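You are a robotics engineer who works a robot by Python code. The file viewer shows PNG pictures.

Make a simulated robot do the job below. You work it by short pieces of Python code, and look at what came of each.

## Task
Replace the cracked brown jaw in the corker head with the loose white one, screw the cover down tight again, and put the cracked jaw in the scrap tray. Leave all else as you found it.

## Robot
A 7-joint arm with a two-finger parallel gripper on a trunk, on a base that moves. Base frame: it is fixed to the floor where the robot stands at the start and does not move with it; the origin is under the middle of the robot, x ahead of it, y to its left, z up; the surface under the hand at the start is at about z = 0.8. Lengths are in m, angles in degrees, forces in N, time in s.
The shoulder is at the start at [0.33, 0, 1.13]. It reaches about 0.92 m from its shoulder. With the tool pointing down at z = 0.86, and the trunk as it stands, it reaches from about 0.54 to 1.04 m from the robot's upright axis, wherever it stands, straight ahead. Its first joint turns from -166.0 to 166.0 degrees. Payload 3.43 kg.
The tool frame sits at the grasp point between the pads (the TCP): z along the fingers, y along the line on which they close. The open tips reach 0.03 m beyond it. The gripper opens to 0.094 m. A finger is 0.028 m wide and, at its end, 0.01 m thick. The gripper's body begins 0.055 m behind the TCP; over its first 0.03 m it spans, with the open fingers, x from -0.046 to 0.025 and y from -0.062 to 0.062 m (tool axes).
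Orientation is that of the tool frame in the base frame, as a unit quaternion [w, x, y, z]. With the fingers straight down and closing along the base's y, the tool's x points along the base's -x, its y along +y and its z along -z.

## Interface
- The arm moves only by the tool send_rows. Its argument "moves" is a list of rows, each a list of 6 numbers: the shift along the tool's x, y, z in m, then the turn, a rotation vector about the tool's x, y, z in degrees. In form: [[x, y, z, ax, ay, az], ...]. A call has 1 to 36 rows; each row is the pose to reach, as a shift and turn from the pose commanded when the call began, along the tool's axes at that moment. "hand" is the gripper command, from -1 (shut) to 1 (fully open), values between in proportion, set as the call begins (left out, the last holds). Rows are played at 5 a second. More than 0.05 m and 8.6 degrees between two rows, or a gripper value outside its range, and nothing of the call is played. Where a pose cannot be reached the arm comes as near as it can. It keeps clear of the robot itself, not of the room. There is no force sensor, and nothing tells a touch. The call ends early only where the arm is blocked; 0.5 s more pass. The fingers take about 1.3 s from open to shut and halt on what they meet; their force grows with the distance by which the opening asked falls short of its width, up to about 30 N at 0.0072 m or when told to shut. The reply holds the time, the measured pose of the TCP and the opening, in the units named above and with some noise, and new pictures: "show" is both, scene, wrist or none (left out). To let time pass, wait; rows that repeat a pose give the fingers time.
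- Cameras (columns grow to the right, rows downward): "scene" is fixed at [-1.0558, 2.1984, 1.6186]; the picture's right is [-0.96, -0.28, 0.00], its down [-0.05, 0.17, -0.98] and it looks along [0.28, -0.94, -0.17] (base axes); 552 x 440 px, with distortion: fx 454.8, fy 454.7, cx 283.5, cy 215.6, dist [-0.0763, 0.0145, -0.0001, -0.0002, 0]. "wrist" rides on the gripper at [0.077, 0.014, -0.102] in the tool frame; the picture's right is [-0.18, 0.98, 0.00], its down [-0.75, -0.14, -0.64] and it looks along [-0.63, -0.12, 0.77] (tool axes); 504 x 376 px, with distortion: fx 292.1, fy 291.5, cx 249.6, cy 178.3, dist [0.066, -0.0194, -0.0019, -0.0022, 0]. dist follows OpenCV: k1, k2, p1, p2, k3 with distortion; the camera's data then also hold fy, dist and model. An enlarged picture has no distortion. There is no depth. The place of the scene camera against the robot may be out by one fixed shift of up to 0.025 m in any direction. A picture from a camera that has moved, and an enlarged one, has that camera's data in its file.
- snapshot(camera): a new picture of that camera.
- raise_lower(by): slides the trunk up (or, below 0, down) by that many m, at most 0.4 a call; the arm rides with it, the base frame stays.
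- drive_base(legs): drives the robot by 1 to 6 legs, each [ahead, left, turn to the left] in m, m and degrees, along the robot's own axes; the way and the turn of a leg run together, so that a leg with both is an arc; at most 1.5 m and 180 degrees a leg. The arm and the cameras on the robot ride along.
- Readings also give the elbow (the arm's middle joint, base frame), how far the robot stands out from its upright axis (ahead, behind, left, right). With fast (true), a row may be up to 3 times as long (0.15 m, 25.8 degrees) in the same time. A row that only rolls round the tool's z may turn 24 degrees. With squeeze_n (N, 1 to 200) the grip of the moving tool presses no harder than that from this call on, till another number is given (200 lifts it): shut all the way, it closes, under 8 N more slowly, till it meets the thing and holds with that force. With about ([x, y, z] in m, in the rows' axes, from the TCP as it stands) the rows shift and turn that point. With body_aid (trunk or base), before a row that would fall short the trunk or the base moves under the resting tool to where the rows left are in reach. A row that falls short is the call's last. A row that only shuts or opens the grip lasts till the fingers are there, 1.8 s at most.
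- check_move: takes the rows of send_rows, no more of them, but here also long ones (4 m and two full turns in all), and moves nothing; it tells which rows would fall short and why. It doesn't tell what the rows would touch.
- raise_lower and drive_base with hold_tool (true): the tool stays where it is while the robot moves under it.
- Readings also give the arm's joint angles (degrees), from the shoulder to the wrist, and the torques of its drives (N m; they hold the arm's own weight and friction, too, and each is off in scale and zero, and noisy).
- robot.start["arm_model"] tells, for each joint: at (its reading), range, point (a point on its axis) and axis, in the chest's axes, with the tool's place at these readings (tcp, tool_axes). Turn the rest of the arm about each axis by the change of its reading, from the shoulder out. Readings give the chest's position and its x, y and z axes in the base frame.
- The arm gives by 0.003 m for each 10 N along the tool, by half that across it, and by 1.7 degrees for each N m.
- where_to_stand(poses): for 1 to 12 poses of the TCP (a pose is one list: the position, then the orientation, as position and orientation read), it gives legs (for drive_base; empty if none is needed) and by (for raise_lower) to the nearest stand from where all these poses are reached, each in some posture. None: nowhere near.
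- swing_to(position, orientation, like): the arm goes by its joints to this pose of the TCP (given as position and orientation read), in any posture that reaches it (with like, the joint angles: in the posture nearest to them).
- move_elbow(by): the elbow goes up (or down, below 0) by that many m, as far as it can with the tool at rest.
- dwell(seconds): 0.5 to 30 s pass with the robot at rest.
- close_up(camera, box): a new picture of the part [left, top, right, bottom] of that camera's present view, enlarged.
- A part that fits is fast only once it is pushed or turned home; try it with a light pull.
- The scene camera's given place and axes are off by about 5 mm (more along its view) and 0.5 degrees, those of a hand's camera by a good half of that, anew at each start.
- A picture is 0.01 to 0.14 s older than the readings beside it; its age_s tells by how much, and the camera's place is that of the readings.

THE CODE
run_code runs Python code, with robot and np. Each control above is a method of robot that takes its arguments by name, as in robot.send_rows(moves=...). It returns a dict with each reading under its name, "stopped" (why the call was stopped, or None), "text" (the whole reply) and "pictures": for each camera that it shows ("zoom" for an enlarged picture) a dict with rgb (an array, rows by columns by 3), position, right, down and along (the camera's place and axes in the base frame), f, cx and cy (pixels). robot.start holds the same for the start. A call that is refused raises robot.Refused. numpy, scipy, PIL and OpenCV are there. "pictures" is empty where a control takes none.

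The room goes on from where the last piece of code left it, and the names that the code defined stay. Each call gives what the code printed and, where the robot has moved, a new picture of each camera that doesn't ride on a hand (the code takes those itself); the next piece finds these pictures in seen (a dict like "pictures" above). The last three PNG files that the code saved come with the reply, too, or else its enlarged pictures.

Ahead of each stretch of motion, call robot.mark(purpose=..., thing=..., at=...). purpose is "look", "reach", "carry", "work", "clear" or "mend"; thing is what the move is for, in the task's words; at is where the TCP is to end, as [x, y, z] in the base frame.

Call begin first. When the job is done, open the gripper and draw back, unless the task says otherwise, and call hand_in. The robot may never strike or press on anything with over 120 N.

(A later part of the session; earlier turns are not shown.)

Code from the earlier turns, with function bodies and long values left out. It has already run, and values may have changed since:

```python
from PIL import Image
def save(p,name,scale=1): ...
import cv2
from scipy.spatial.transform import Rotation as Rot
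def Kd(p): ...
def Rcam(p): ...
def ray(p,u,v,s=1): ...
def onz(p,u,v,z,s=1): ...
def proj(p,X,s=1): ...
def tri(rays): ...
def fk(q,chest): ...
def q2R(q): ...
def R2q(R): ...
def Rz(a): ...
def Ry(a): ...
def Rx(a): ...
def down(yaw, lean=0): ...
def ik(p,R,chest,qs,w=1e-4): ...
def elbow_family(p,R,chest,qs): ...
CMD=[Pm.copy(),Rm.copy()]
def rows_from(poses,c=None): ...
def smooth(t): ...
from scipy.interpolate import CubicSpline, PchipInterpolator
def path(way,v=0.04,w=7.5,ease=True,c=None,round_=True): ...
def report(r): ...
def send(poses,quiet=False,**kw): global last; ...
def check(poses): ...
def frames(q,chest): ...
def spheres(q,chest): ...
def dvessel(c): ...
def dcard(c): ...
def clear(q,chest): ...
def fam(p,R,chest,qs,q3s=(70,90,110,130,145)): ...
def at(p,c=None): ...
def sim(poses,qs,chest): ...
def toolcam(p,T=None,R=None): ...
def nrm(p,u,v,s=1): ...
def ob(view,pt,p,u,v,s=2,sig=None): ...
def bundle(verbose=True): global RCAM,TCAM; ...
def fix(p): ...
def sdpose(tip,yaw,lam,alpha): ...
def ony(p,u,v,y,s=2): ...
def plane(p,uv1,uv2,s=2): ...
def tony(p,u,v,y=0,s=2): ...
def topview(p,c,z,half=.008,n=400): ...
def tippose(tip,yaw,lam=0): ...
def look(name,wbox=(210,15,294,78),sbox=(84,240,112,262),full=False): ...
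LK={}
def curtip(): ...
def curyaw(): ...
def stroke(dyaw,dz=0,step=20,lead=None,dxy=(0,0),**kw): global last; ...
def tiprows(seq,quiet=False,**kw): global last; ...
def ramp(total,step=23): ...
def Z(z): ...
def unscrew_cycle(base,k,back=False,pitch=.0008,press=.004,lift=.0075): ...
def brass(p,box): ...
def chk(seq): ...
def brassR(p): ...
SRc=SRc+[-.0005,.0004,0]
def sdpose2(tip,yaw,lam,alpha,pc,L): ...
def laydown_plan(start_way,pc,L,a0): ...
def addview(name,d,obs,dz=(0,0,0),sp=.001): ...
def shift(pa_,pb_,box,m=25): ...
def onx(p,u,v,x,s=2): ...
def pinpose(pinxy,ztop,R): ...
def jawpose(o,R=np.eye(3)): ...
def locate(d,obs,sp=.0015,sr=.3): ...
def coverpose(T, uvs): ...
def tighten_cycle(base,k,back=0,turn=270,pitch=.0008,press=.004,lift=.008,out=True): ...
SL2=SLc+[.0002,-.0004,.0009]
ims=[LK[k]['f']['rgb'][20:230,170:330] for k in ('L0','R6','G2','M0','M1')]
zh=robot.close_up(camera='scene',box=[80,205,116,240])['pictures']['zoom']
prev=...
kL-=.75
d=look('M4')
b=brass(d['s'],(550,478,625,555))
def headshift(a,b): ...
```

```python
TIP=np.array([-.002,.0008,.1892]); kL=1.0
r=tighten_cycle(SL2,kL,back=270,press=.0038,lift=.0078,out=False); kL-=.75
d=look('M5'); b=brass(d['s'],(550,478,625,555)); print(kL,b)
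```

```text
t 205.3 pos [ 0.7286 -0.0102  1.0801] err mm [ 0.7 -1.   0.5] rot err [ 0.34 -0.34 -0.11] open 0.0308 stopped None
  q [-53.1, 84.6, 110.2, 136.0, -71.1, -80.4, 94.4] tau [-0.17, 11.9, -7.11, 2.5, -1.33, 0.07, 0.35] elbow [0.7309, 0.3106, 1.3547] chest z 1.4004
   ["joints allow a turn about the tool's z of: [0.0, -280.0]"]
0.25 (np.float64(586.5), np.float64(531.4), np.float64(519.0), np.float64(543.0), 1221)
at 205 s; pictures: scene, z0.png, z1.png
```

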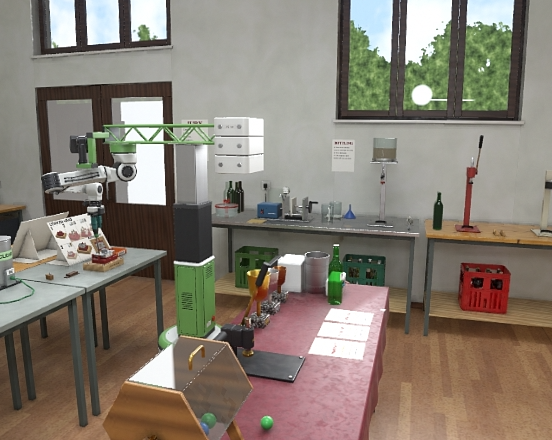

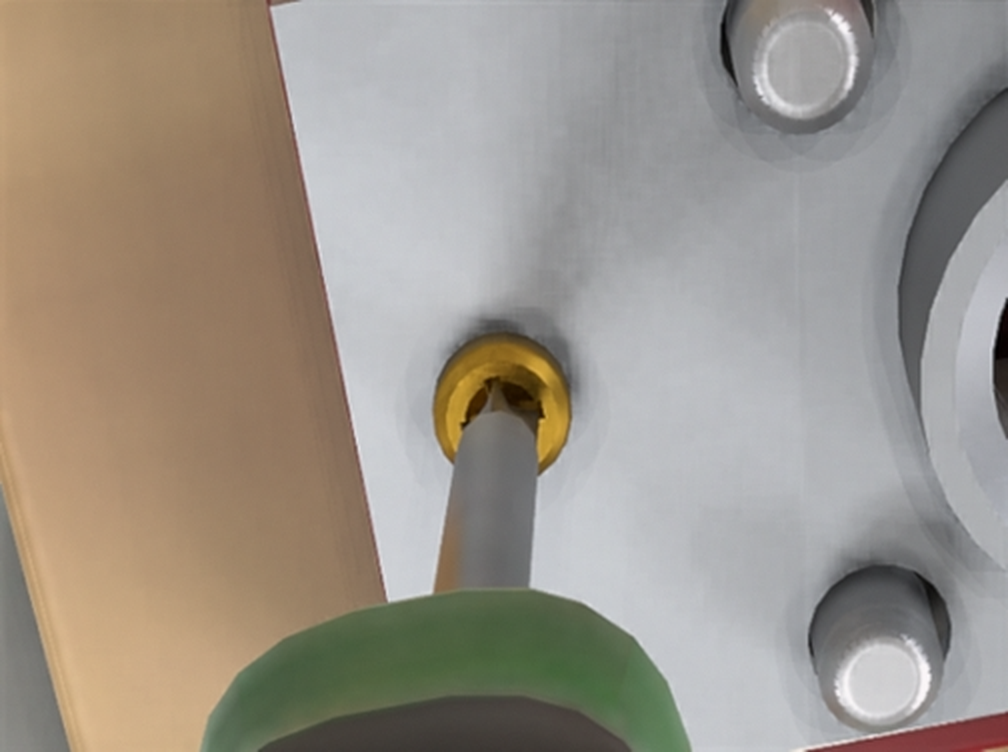

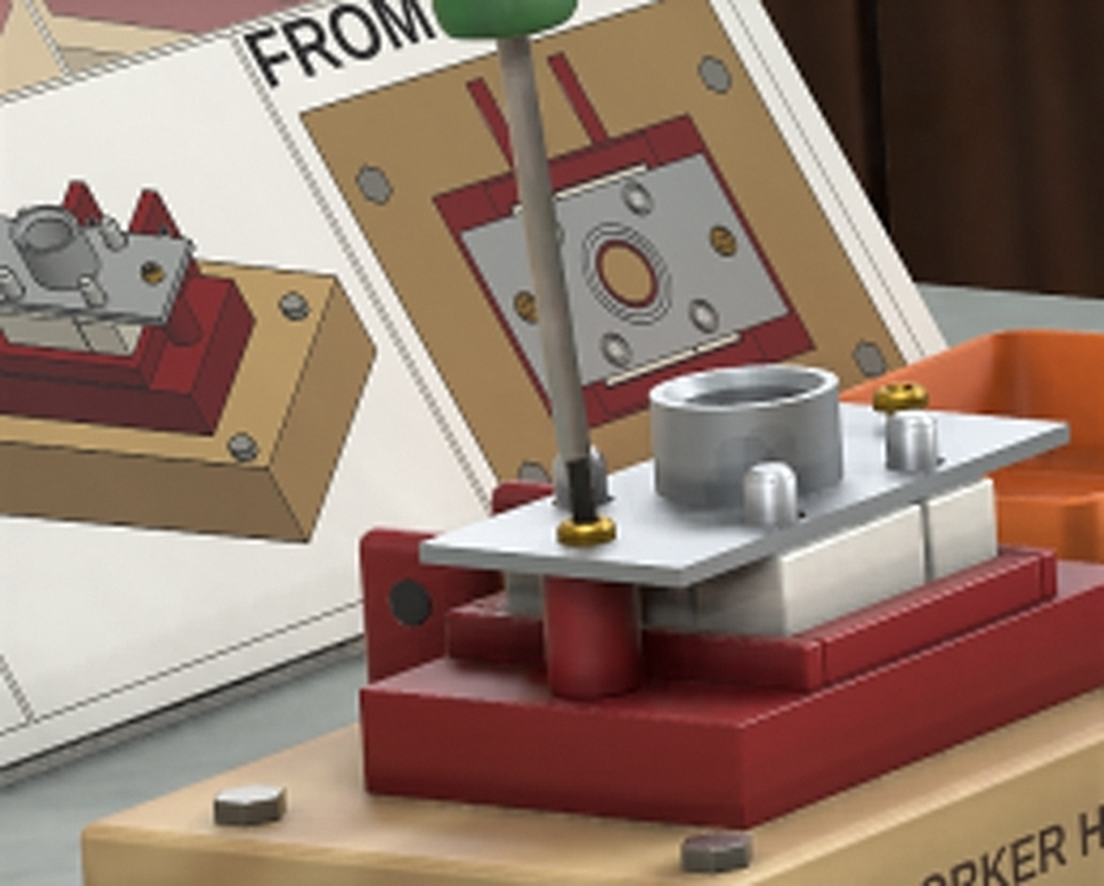

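```python
for k in ('L1','L2','L3','M5'): print(k,brass(LK[k]['s'],(550,478,625,555)),shift(LK['L1']['s'],LK[k]['s'],(555,522,618,550),15))
A=fix(d['s'])
a=ony(A,514,42,-.0098); b_=ony(A,579,458,-.0098); print(a,b_,np.degrees(np.arctan2((a-b_)[0],(a-b_)[2])))
A1=fix(LK['L1']['s']); a=ony(A1,535,42,-.0098); b_=ony(A1,580,461,-.0098); print(np.degrees(np.arctan2((a-b_)[0],(a-b_)[2])))
print(onz(toolcam(d['w']),500,396,.189,2),onz(toolcam(LK['L1']['w']),472,318,.19,2))
```

```text
L1 (np.float64(586.3), np.float64(532.6), np.float64(521.0), np.float64(544.0), 1179) (0.0, -0.0, 1.0)
L2 (np.float64(586.3), np.float64(531.4), np.float64(520.0), np.float64(543.0), 1186) (0.1, -1.1, 0.97)
L3 (np.float64(586.1), np.float64(529.7), np.float64(517.0), np.float64(541.0), 1244) (-0.1, -3.2, 0.94)
M5 (np.float64(586.5), np.float64(531.4), np.float64(519.0), np.float64(543.0), 1221) (0.0, -1.1, 0.98)
[ 0.736  -0.0098  0.9927] [ 0.7271 -0.0098  0.9079] 6.0218848696895035
2.7731996672559114
[-0.0028  0.0011  0.189 ] [ 0.003 -0.     0.19 ]
at 205 s; pictures: none, as the robot has not moved
```

```python
TIP=np.array([-.0028,.0011,.189]); LAM=-6.
zt0=SL2+Z(.3*.0008)
t0=curtip(); print(t0,zt0)
hv=zt0+Z(.0045)
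ps_=[tippose(t0+Z(.004),0),tippose(t0+Z(.008),0)]
ps_+=[tippose(t0+Z(.008)+(hv-t0-Z(.008))*t,179.99*t,LAM*t) for t in ramp(180,21)]
txt=robot.check_move(moves=rows_from(ps_+[tippose(hv,y,LAM) for y in (160,140,120,100,80,60,40)]))['text']; print(txt)
r=send(ps_,fast=True)
d=look('M6',wbox=(210,20,294,83))
```

```text
[ 0.7251 -0.0103  0.8906] [ 0.7259 -0.01    0.8943]
every row is in reach
t 208.2 pos [ 0.7429 -0.0124  1.0873] err mm [ 0.  -1.3  0.3] rot err [ 0.23 -0.27  0.11] open 0.0308 stopped None
  q [-57.3, 69.8, 100.2, 130.3, -73.7, -97.3, -74.5] tau [0.06, 11.97, -7.99, 2.2, -1.27, -0.2, 0.36] elbow [0.6971, 0.31, 1.2662] chest z 1.4015
at 208 s; pictures: scene, z0.png, z1.png
```

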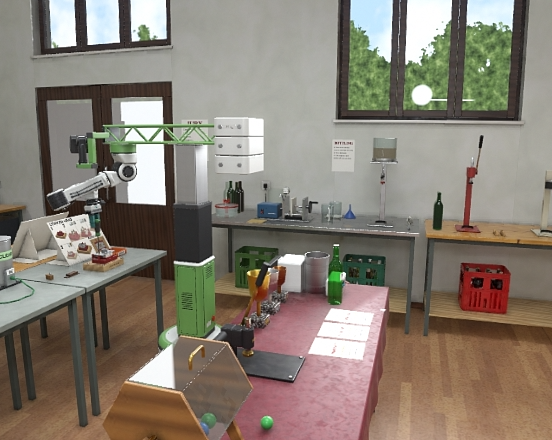

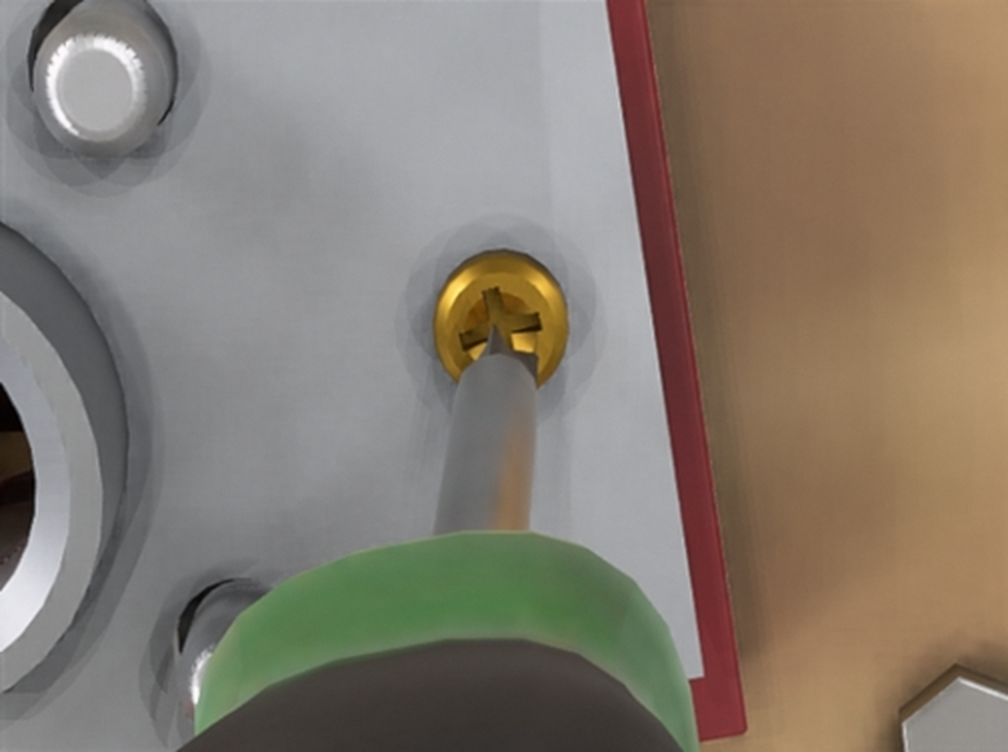

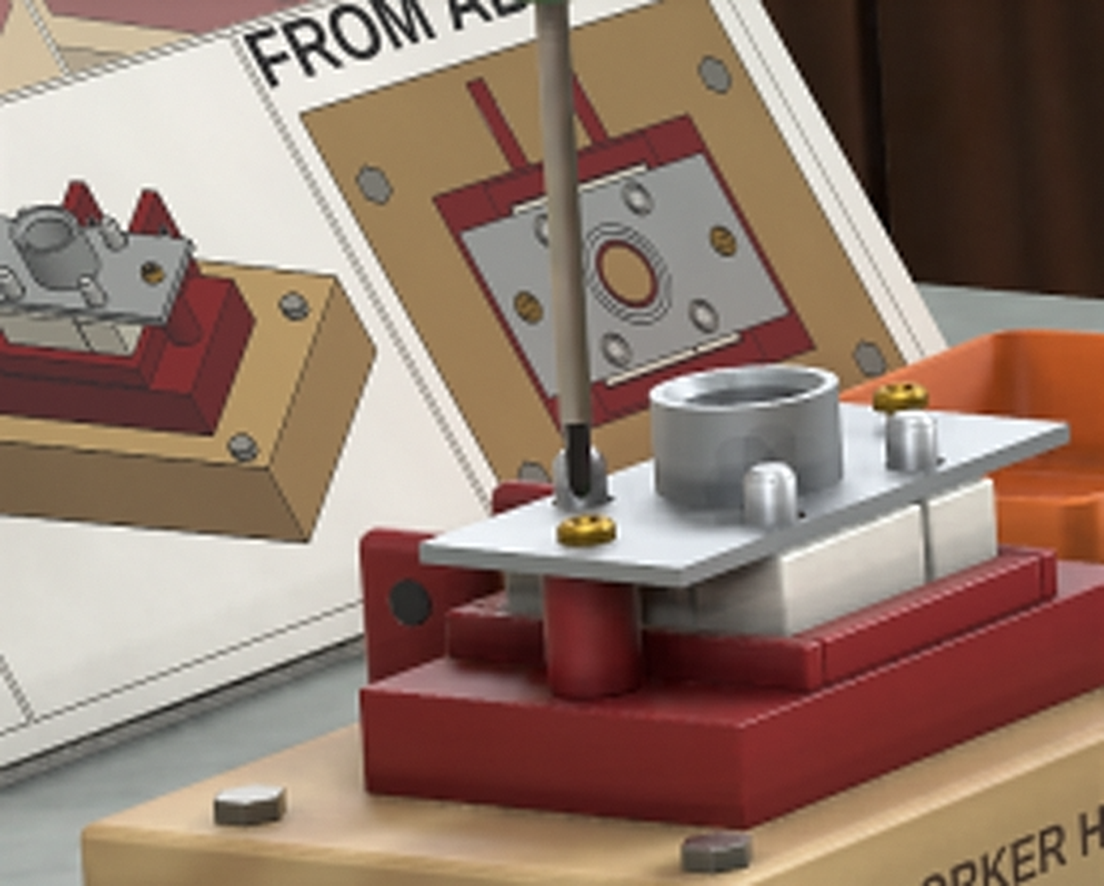

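```python
tz=hv+[-.0007,0,-.0108]
ps_=[tippose(tz+Z(.006),180,LAM),tippose(tz+Z(.002),180,LAM),tippose(tz,180,LAM)]
ps_+=[tippose(tz,180-72*t,LAM) for t in ramp(72,8.2)]
r=send(ps_); yawT=108.
def tightstep(da,name):
    global yawT
    n=int(np.ceil(da/8.2)); ps_=[tippose(tz,yawT-da*(i+1)/n,LAM) for i in range(n)]; yawT-=da
    r=send(ps_,quiet=True)
    Rm=q2R(r['orientation'])
    print('yaw',yawT,'tau7',r['joint torques'][6],'open',r['opening'],'rot err',np.degrees(Rot.from_matrix(Rm@CMD[1].T).as_rotvec()).round(2),'z err',round((r['position'][2]-CMD[0][2])*1000,1))
    return r
d=look('M7',wbox=(210,20,294,83))
```

```text
t 211.2 pos [ 0.7306 -0.0281  1.0794] err mm [ 1.2 -1.6  3.2] rot err [0.62 0.2  0.26] open 0.0308 stopped None
  q [-46.4, 79.2, 107.0, 132.2, -72.4, -91.4, -16.4] tau [-0.77, 11.37, -5.95, 1.16, -0.43, 0.41, 0.31] elbow [0.7564, 0.2765, 1.3208] chest z 1.4027
at 211 s; pictures: scene, z0.png, z1.png
```

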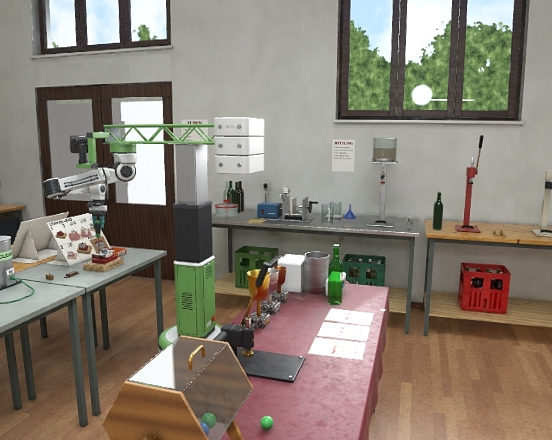

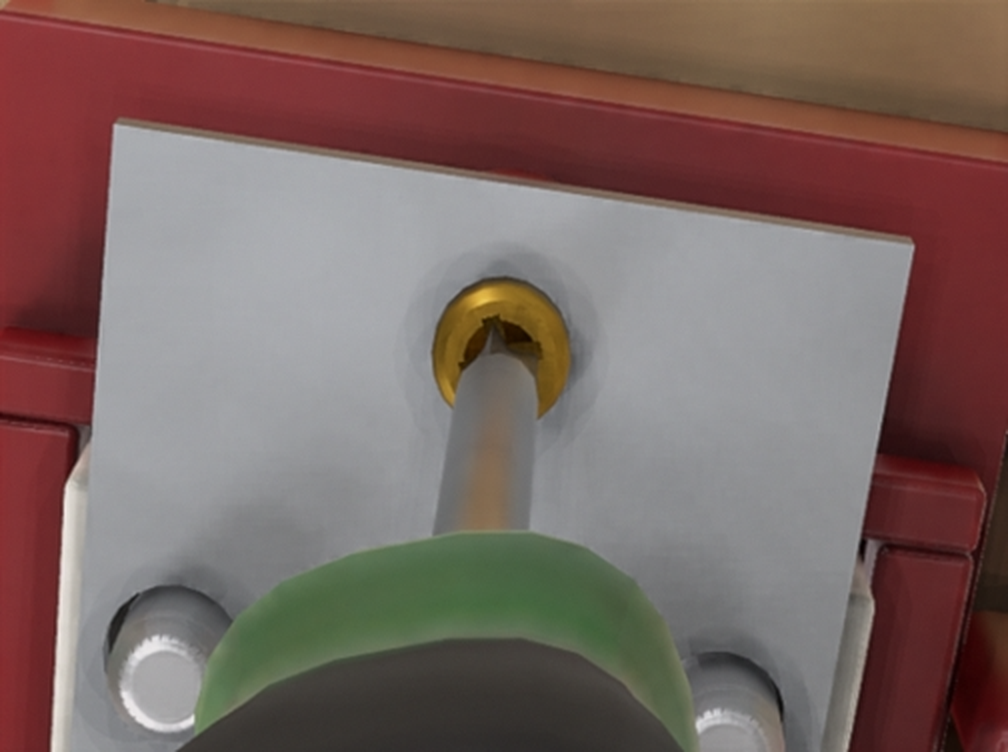

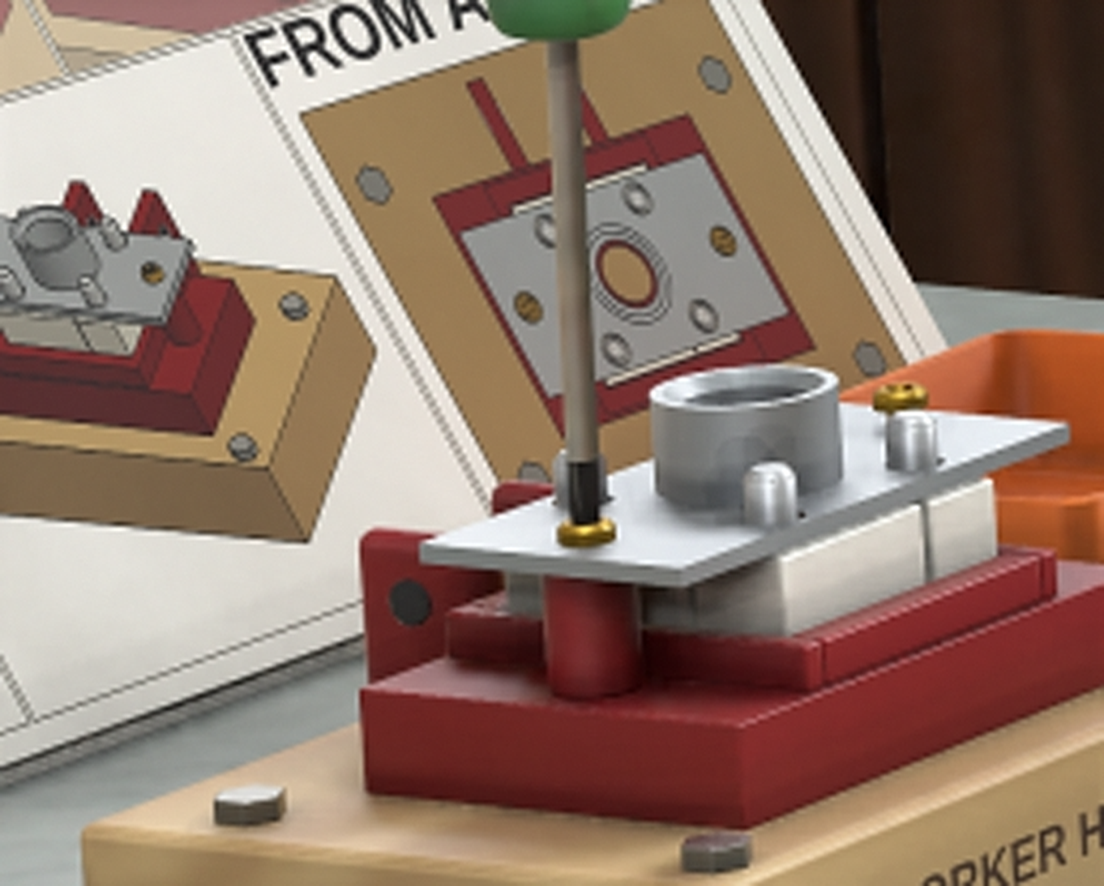

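```python
def crop():
    p=robot.close_up(camera='wrist',box=[236,38,268,62])['pictures']['zoom']; return p
crops=[crop()]
def simil(a,b):
    A_=cv2.cvtColor(a['rgb'],cv2.COLOR_RGB2GRAY).astype(np.float32);B_=cv2.cvtColor(b['rgb'],cv2.COLOR_RGB2GRAY).astype(np.float32)
    return float(cv2.matchTemplate(B_,A_[110:230,170:340],cv2.TM_CCOEFF_NORMED).max())
for i in range(3):
    r=tightstep(12,''); crops.append(crop()); print('   same',round(simil(crops[-2],crops[-1]),3))
    if abs(r['joint torques'][6]-.29)>.14 or r['stopped'] or r['opening']>.0315: break
Image.fromarray(np.hstack([c['rgb'][:,80:430] for c in crops])).save('z0.png')
```

```text
yaw 96.0 tau7 0.27 open 0.0308 rot err [0.48 0.36 0.02] z err 3.4
   same 0.956
yaw 84.0 tau7 0.33 open 0.0308 rot err [ 0.4  -0.28  0.14] z err 3.6
   same 0.957
yaw 72.0 tau7 0.46 open 0.0308 rot err [ 0.13 -0.15  0.15] z err 2.4
   same 0.954
at 214 s; pictures: scene, z0.png
```

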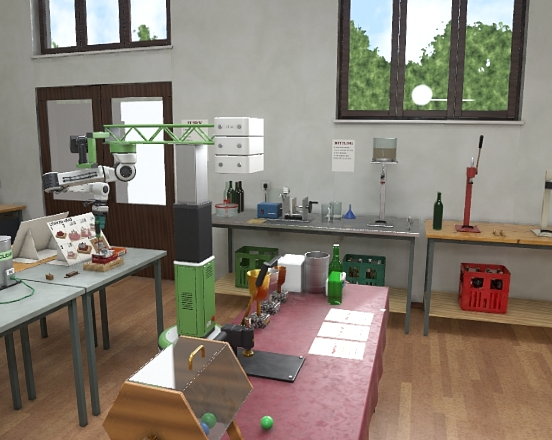

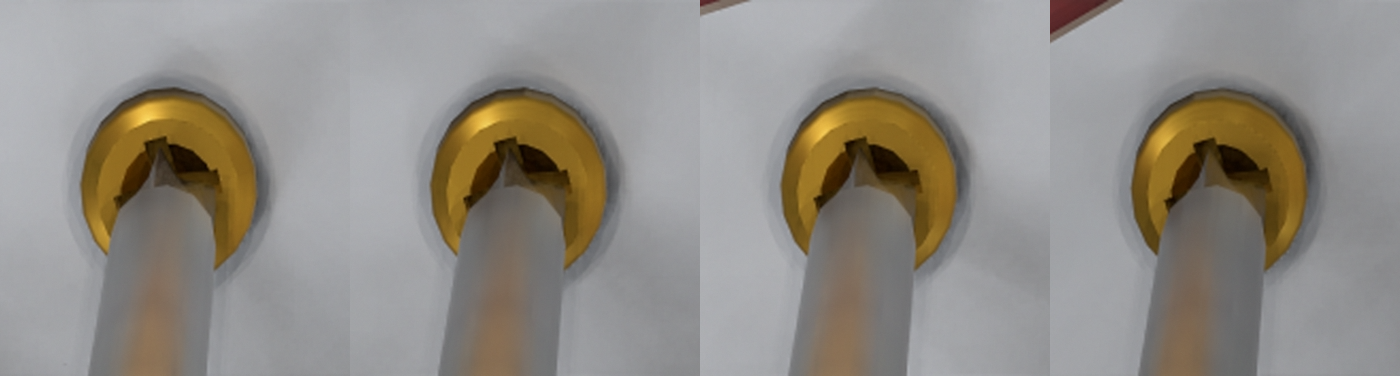

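```python
r=tightstep(8,''); crops.append(crop())
Image.fromarray(np.hstack([c['rgb'][:,80:430] for c in crops[-3:]])).save('z0.png')
```

```text
yaw 64.0 tau7 0.49 open 0.0308 rot err [ 0.27 -0.2   0.54] z err 3.7
at 214 s; pictures: scene, z0.png
```

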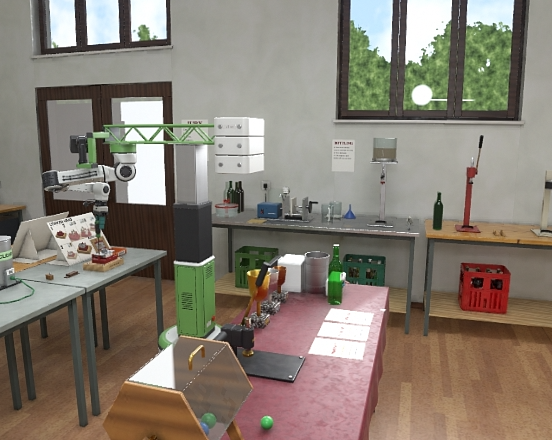

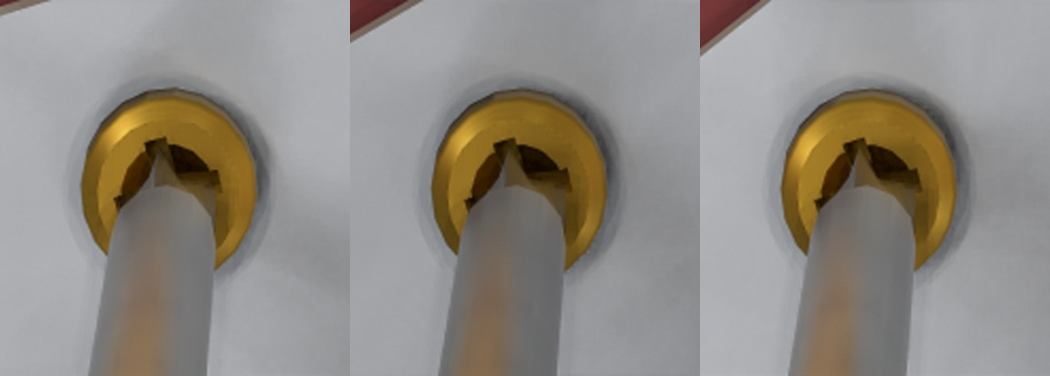

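```python
for i in range(2):
    r=tightstep(8,''); crops.append(crop()); s_=simil(crops[-2],crops[-1]); print('   same',round(s_,3))
    if r['joint torques'][6]-.29>.45 or r['stopped'] or r['opening']>.0314 or s_<.93: break
Image.fromarray(np.hstack([c['rgb'][:,80:430] for c in crops[-4:]])).save('z0.png')
```

```text
yaw 56.0 tau7 0.55 open 0.0308 rot err [ 0.33 -0.34  0.67] z err 2.2
   same 0.982
yaw 48.0 tau7 0.68 open 0.0308 rot err [ 0.04 -0.53  0.74] z err 3.6
   same 0.982
at 215 s; pictures: scene, z0.png
```

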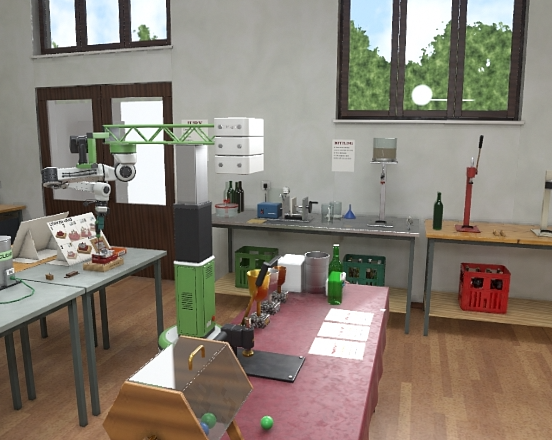

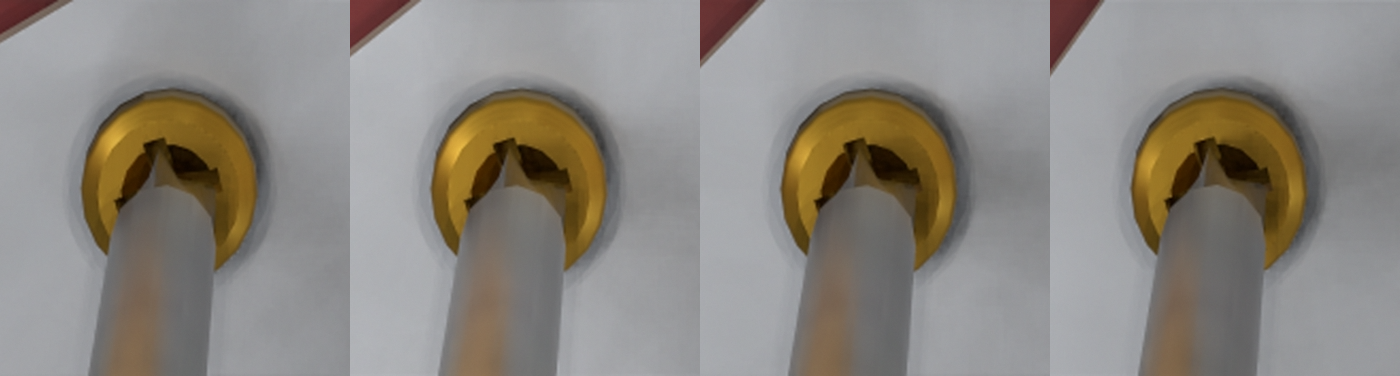

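```python
d=look('M8',wbox=(210,20,294,83))
def hs(a,b,box=(553,521,620,548)):
    out=[]
    for ch_ in (2,):
        A_=cv2.resize(a['rgb'],None,fx=8,fy=8,interpolation=cv2.INTER_CUBIC).astype(np.float32); B_=cv2.resize(b['rgb'],None,fx=8,fy=8,interpolation=cv2.INTER_CUBIC).astype(np.float32)
        fa=(A_[...,0]+A_[...,1])/2-A_[...,2]; fb=(B_[...,0]+B_[...,1])/2-B_[...,2]
        x0,y0,x1,y1=[v*4 for v in box]; m=60
        res=cv2.matchTemplate(fb[y0-m:y1+m,x0-m:x1+m],fa[y0:y1,x0:x1],cv2.TM_CCOEFF_NORMED); _,mx,_,(u,v)=cv2.minMaxLoc(res)
        f=res[:,u]; vv=v+0.5*(f[v-1]-f[v+1])/(f[v-1]-2*f[v]+f[v+1]) if 0<v<len(f)-1 else v
        out.append(round(float(vv-m)/4,2))
    return out
for k in ('L1','L2','L3','M5','M7','M8'): print(k,hs(LK['L1']['s'],LK[k]['s'],(553,510,620,550)),brass(LK[k]['s'],(550,478,625,555))[1])
for k in ('L0','L4','M4','L5','M3','M6'): print(k,hs(LK['L4']['s'],LK[k]['s'],(553,508,620,535)))
```

```text
L1 [-0.0] 532.6
L2 [-1.21] 531.4
L3 [-3.23] 529.7
M5 [-1.12] 531.4
M7 [-0.03] 532.7
M8 [0.34] 533.1
L0 [3.11]
L4 [-0.0]
M4 [-1.23]
L5 [-3.41]
M3 [-4.85]
M6 [2.06]
at 215 s; pictures: z0.png, z1.png
```

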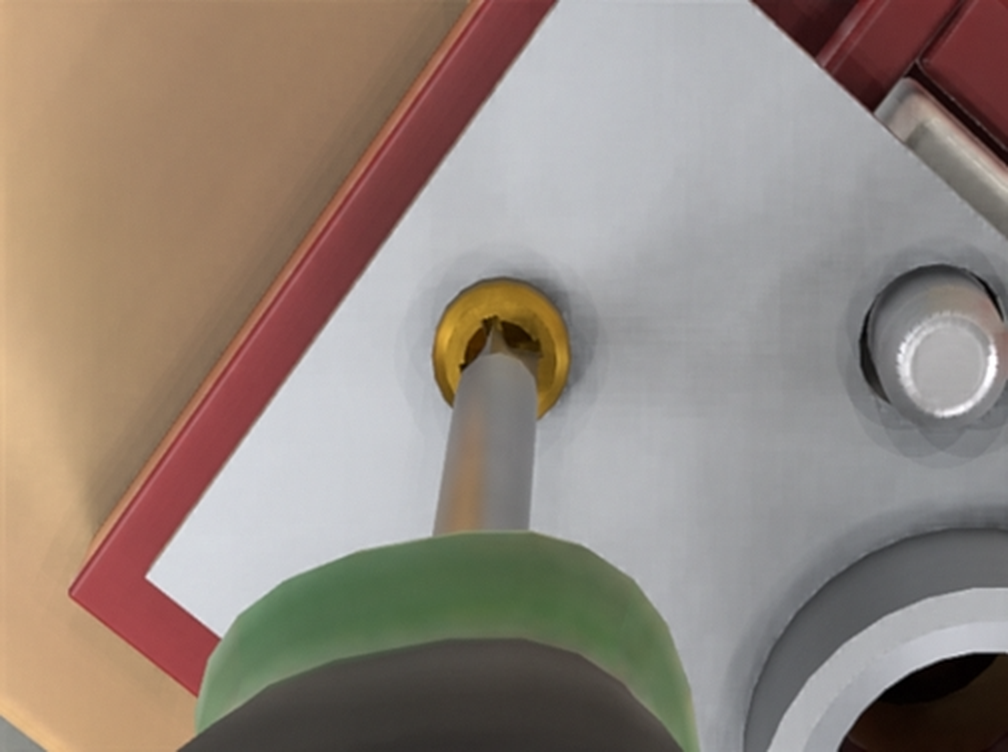

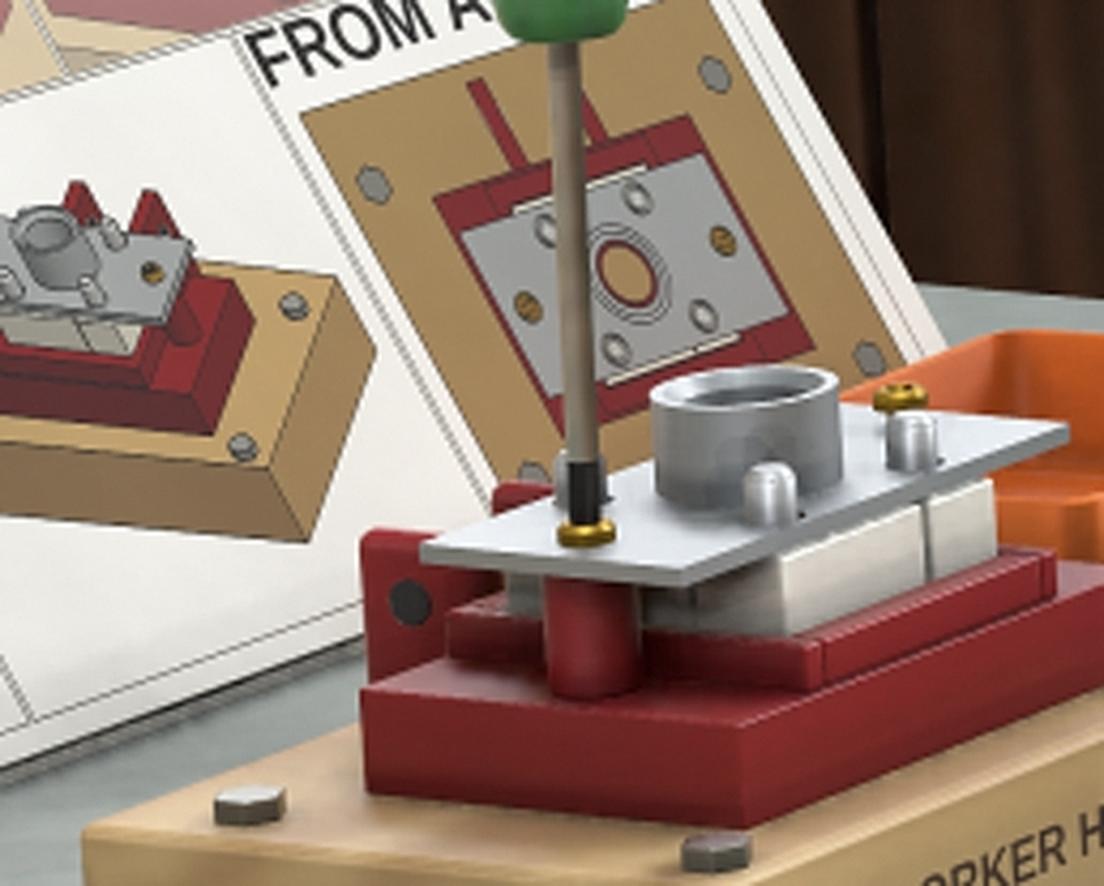

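```python
SR2=SRc+[.0001,-.0002,.0006]
goal=SR2+Z(.0032+.006); t0=curtip(); y0=yawT
fp=PchipInterpolator([0,.15,.5,.85,1],np.array([t0+Z(.02),[.726,-.018,.922],[.726,-.058,.926],[.7255,-.102,.918],goal]),axis=0)
ps_=[tippose(t0+Z(.004),y0,LAM),tippose(t0+Z(.011),y0+2,LAM),tippose(t0+Z(.02),y0+8,LAM)]
ps_+=[tippose(fp(t),y0+8+(180-y0-8)*t,LAM*(1-t)) for t in ramp(180-y0-8,15)]
print(np.array([p+R@TIP for p,R in ps_])); check(ps_)
robot.mark(purpose='reach',thing='right cover screw',at=[float(x) for x in ps_[-1][0]])
r=send(ps_,fast=True)
d=look('N0',wbox=(210,20,294,83),sbox=(94,238,122,260)); print(brassR(d['s']))
```

```text
[[ 0.7252 -0.01    0.892 ]
 [ 0.7252 -0.01    0.899 ]
 [ 0.7252 -0.01    0.908 ]
 [ 0.7256 -0.0124  0.9146]
 [ 0.726  -0.0192  0.9224]
 [ 0.726  -0.0301  0.9244]
 [ 0.726  -0.0439  0.9256]
 [ 0.726  -0.058   0.926 ]
 [ 0.7259 -0.0733  0.9251]
 [ 0.7257 -0.0893  0.9225]
 [ 0.7255 -0.1009  0.9187]
 [ 0.7254 -0.1066  0.91  ]
 [ 0.7253 -0.108   0.9034]]
every row is in reach
t 218.4 pos [ 0.7216 -0.1085  1.0936] err mm [-0.9  0.6  1.2] rot err [ 0.11  0.11 -0.23] open 0.0308 stopped None
  q [-36.0, 70.3, 97.7, 131.7, -70.3, -97.5, -95.5] tau [-0.61, 12.3, -8.53, 2.41, -1.2, 0.08, 0.36] elbow [0.7869, 0.2164, 1.2682] chest z 1.3982
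(np.float64(592.5), np.float64(458.0), np.float64(446.0), 1314)
at 218 s; pictures: scene, z0.png, z1.png
```

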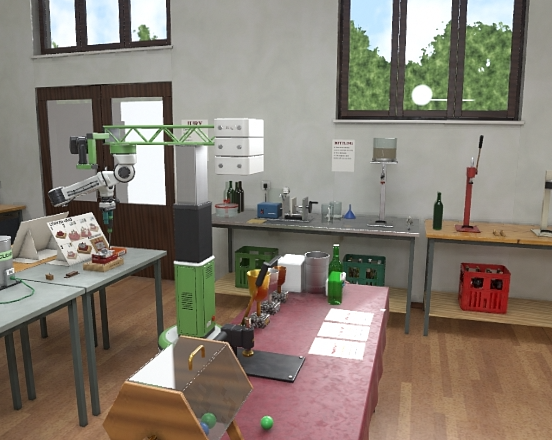

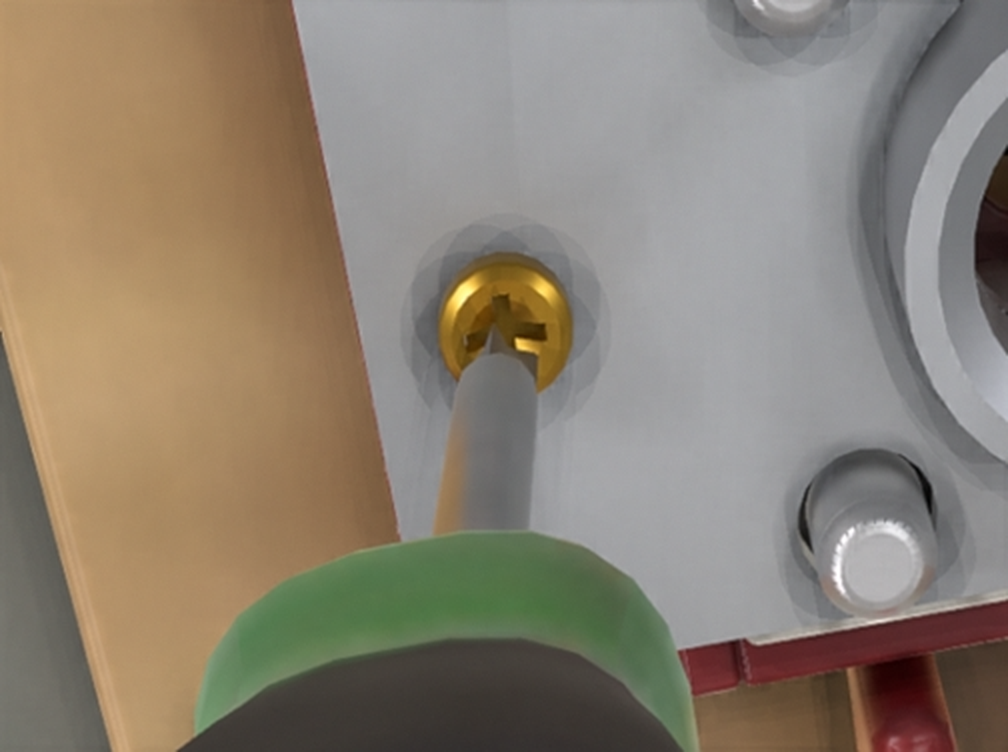

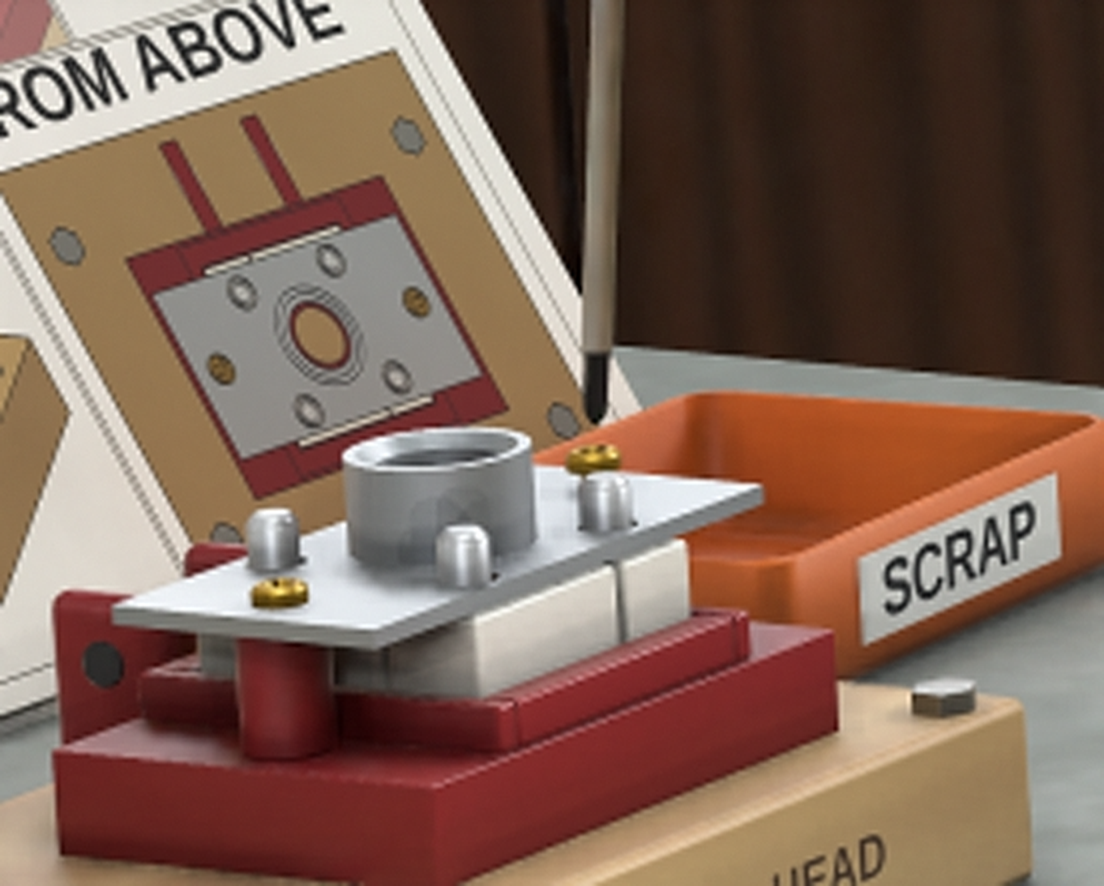

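```python
SR2=SR2+[.0005,.0004,0]
robot.mark(purpose='work',thing='right cover screw',at=[float(x) for x in tippose(SR2,-90)[0]])
kR=4.0
r=tighten_cycle(SR2,kR,press=.004,lift=.0075); kR-=.75
d=look('N1',wbox=(210,20,294,83),sbox=(94,238,122,260)); print(kR,brassR(d['s']))
```

```text
t 222.3 pos [ 0.727  -0.1106  1.0894] err mm [ 0.1 -0.2  0.1] rot err [0.   0.   0.08] open 0.0308 stopped None
  q [-23.5, 101.9, 118.2, 129.9, -81.0, -61.0, 164.1] tau [-0.49, 14.0, -8.48, 0.7, -0.91, 0.02, 0.24] elbow [0.8301, 0.1564, 1.4591] chest z 1.4008
   ["joints allow a turn about the tool's z of: [10.0, -350.0]"]
3.25 (np.float64(592.3), np.float64(459.9), np.float64(448.0), 1192)
at 222 s; pictures: scene, z0.png, z1.png
```

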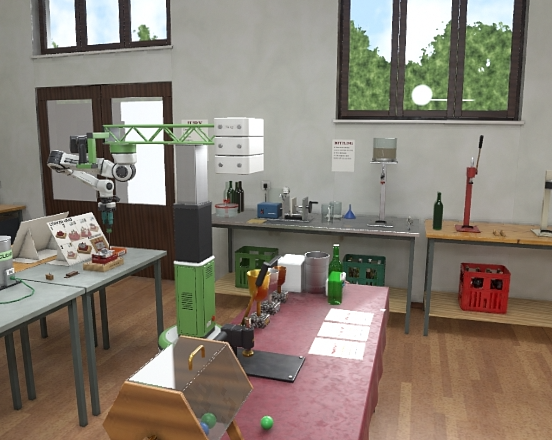

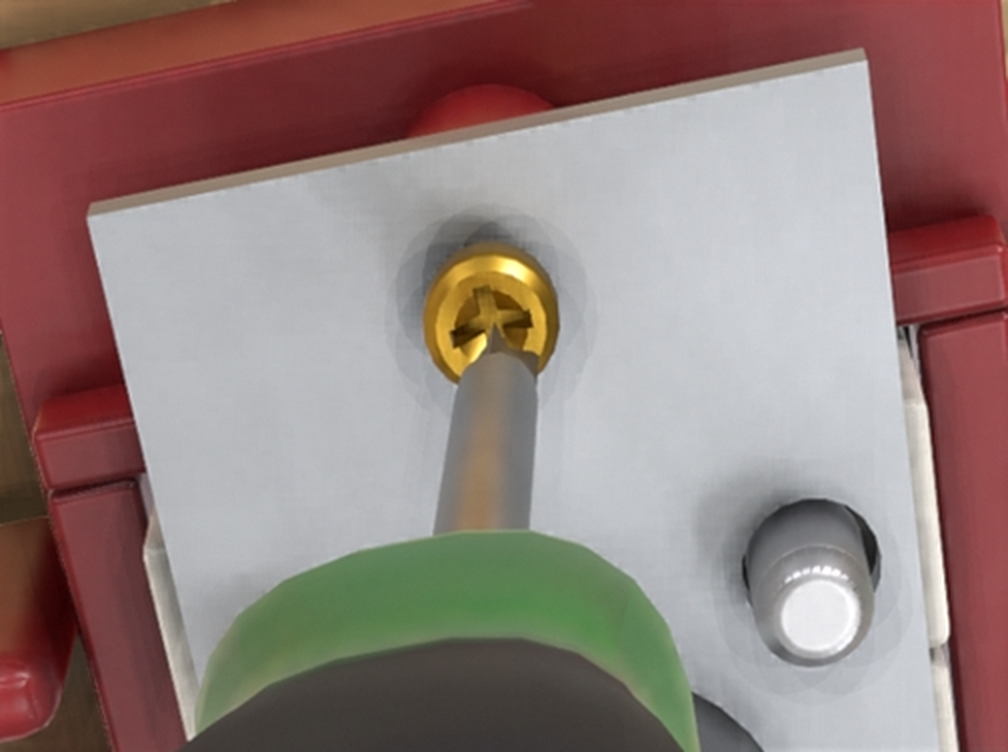

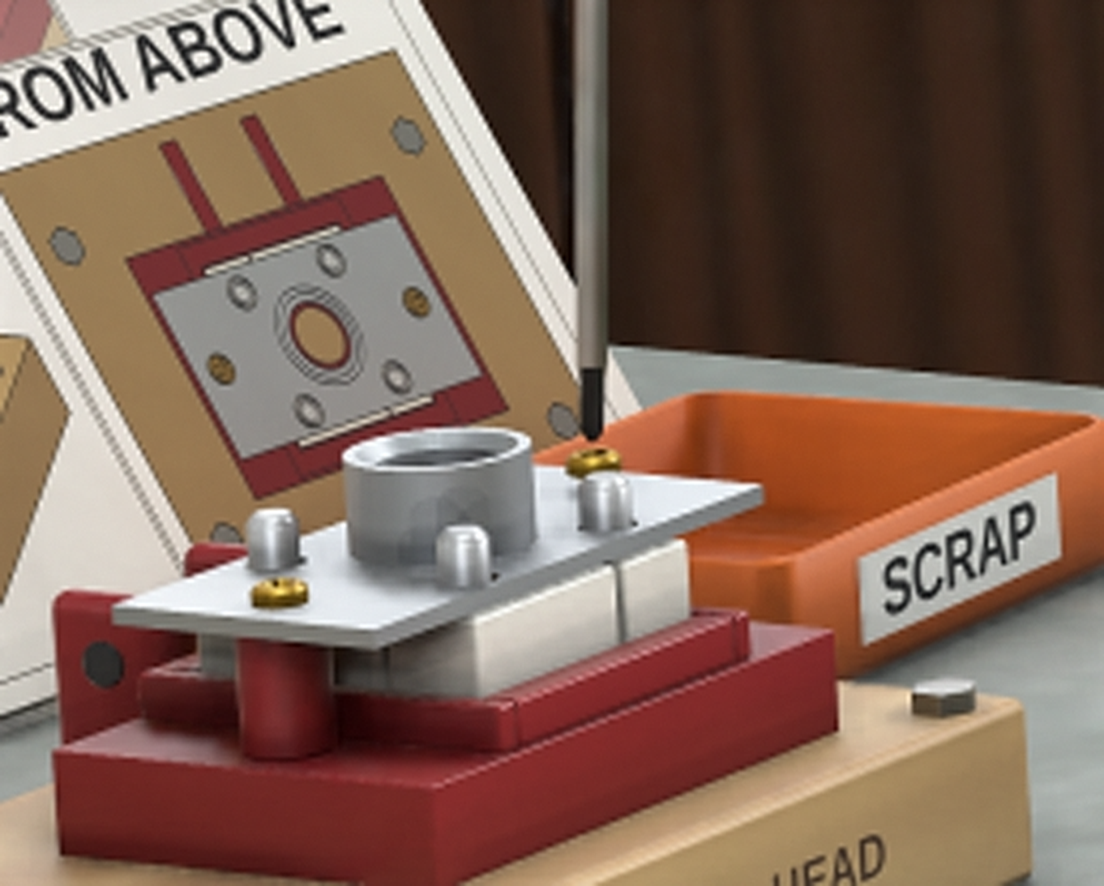

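```python
SR2=SR2+[.0002,-.0003,0]
prev=brassR(d['s'])[1]
for i in range(3):
    r=tighten_cycle(SR2,kR,back=270,press=.004,lift=.0078); kR-=.75
    d=look('N%d'%(2+i),wbox=(210,20,294,83),sbox=(94,238,122,260)); b=brassR(d['s']); print(kR,b)
    drop=b[1]-prev; prev=b[1]
    if r['stopped'] or not(1.3<drop<4.5): break
for k in ('R0','R1','R2','R3','R4'): print(k,brassR(LK[k]['s']))
```

```text
t 228.6 pos [ 0.7275 -0.1115  1.0894] err mm [ 0.4 -0.8  0.4] rot err [-0.    0.16 -0.32] open 0.0308 stopped None
  q [-22.7, 103.5, 119.5, 129.7, -81.6, -58.8, 164.4] tau [-0.37, 13.9, -7.79, 0.73, -1.03, -0.09, 0.33] elbow [0.8307, 0.1477, 1.4696] chest z 1.4003
   ["joints allow a turn about the tool's z of: [10.0, -350.0]"]
2.5 (np.float64(592.4), np.float64(462.1), np.float64(452.0), 1046)
t 235.1 pos [ 0.7272 -0.1109  1.0883] err mm [ 0.1 -0.2 -0.1] rot err [ 0.08 -0.08 -0.16] open 0.0308 stopped None
  q [-20.9, 105.6, 121.3, 129.9, -82.0, -56.3, 163.0] tau [-1.1, 14.7, -7.72, -0.27, -1.0, 0.0, 0.33] elbow [0.8326, 0.1406, 1.482] chest z 1.3997
   ["joints allow a turn about the tool's z of: [10.0, -350.0]"]
1.75 (np.float64(591.8), np.float64(464.8), np.float64(456.0), 915)
t 241.7 pos [ 0.7276 -0.111   1.0886] err mm [ 0.5 -0.3  0.8] rot err [ 0.  0. -0.] open 0.0308 stopped None
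  q [-19.6, 107.8, 123.2, 129.8, -82.9, -53.5, 162.7] tau [-0.27, 13.54, -7.45, 0.32, -0.85, -0.06, 0.31] elbow [0.8305, 0.1316, 1.494] chest z 1.3993
   ["joints allow a turn about the tool's z of: [10.0, -350.0]"]
1.0 (np.float64(591.5), np.float64(467.2), np.float64(459.0), 847)
R0 (np.float64(588.4), np.float64(470.5), np.float64(463.0), 547)
R1 (np.float64(591.2), np.float64(468.1), np.float64(460.0), 741)
R2 (np.float64(591.5), np.float64(465.6), np.float64(457.0), 889)
R3 (np.float64(592.1), np.float64(463.6), np.float64(454.0), 1004)
R4 (np.float64(592.4), np.float64(461.0), np.float64(450.0), 1138)
at 242 s; pictures: scene, z0.png, z1.png
```

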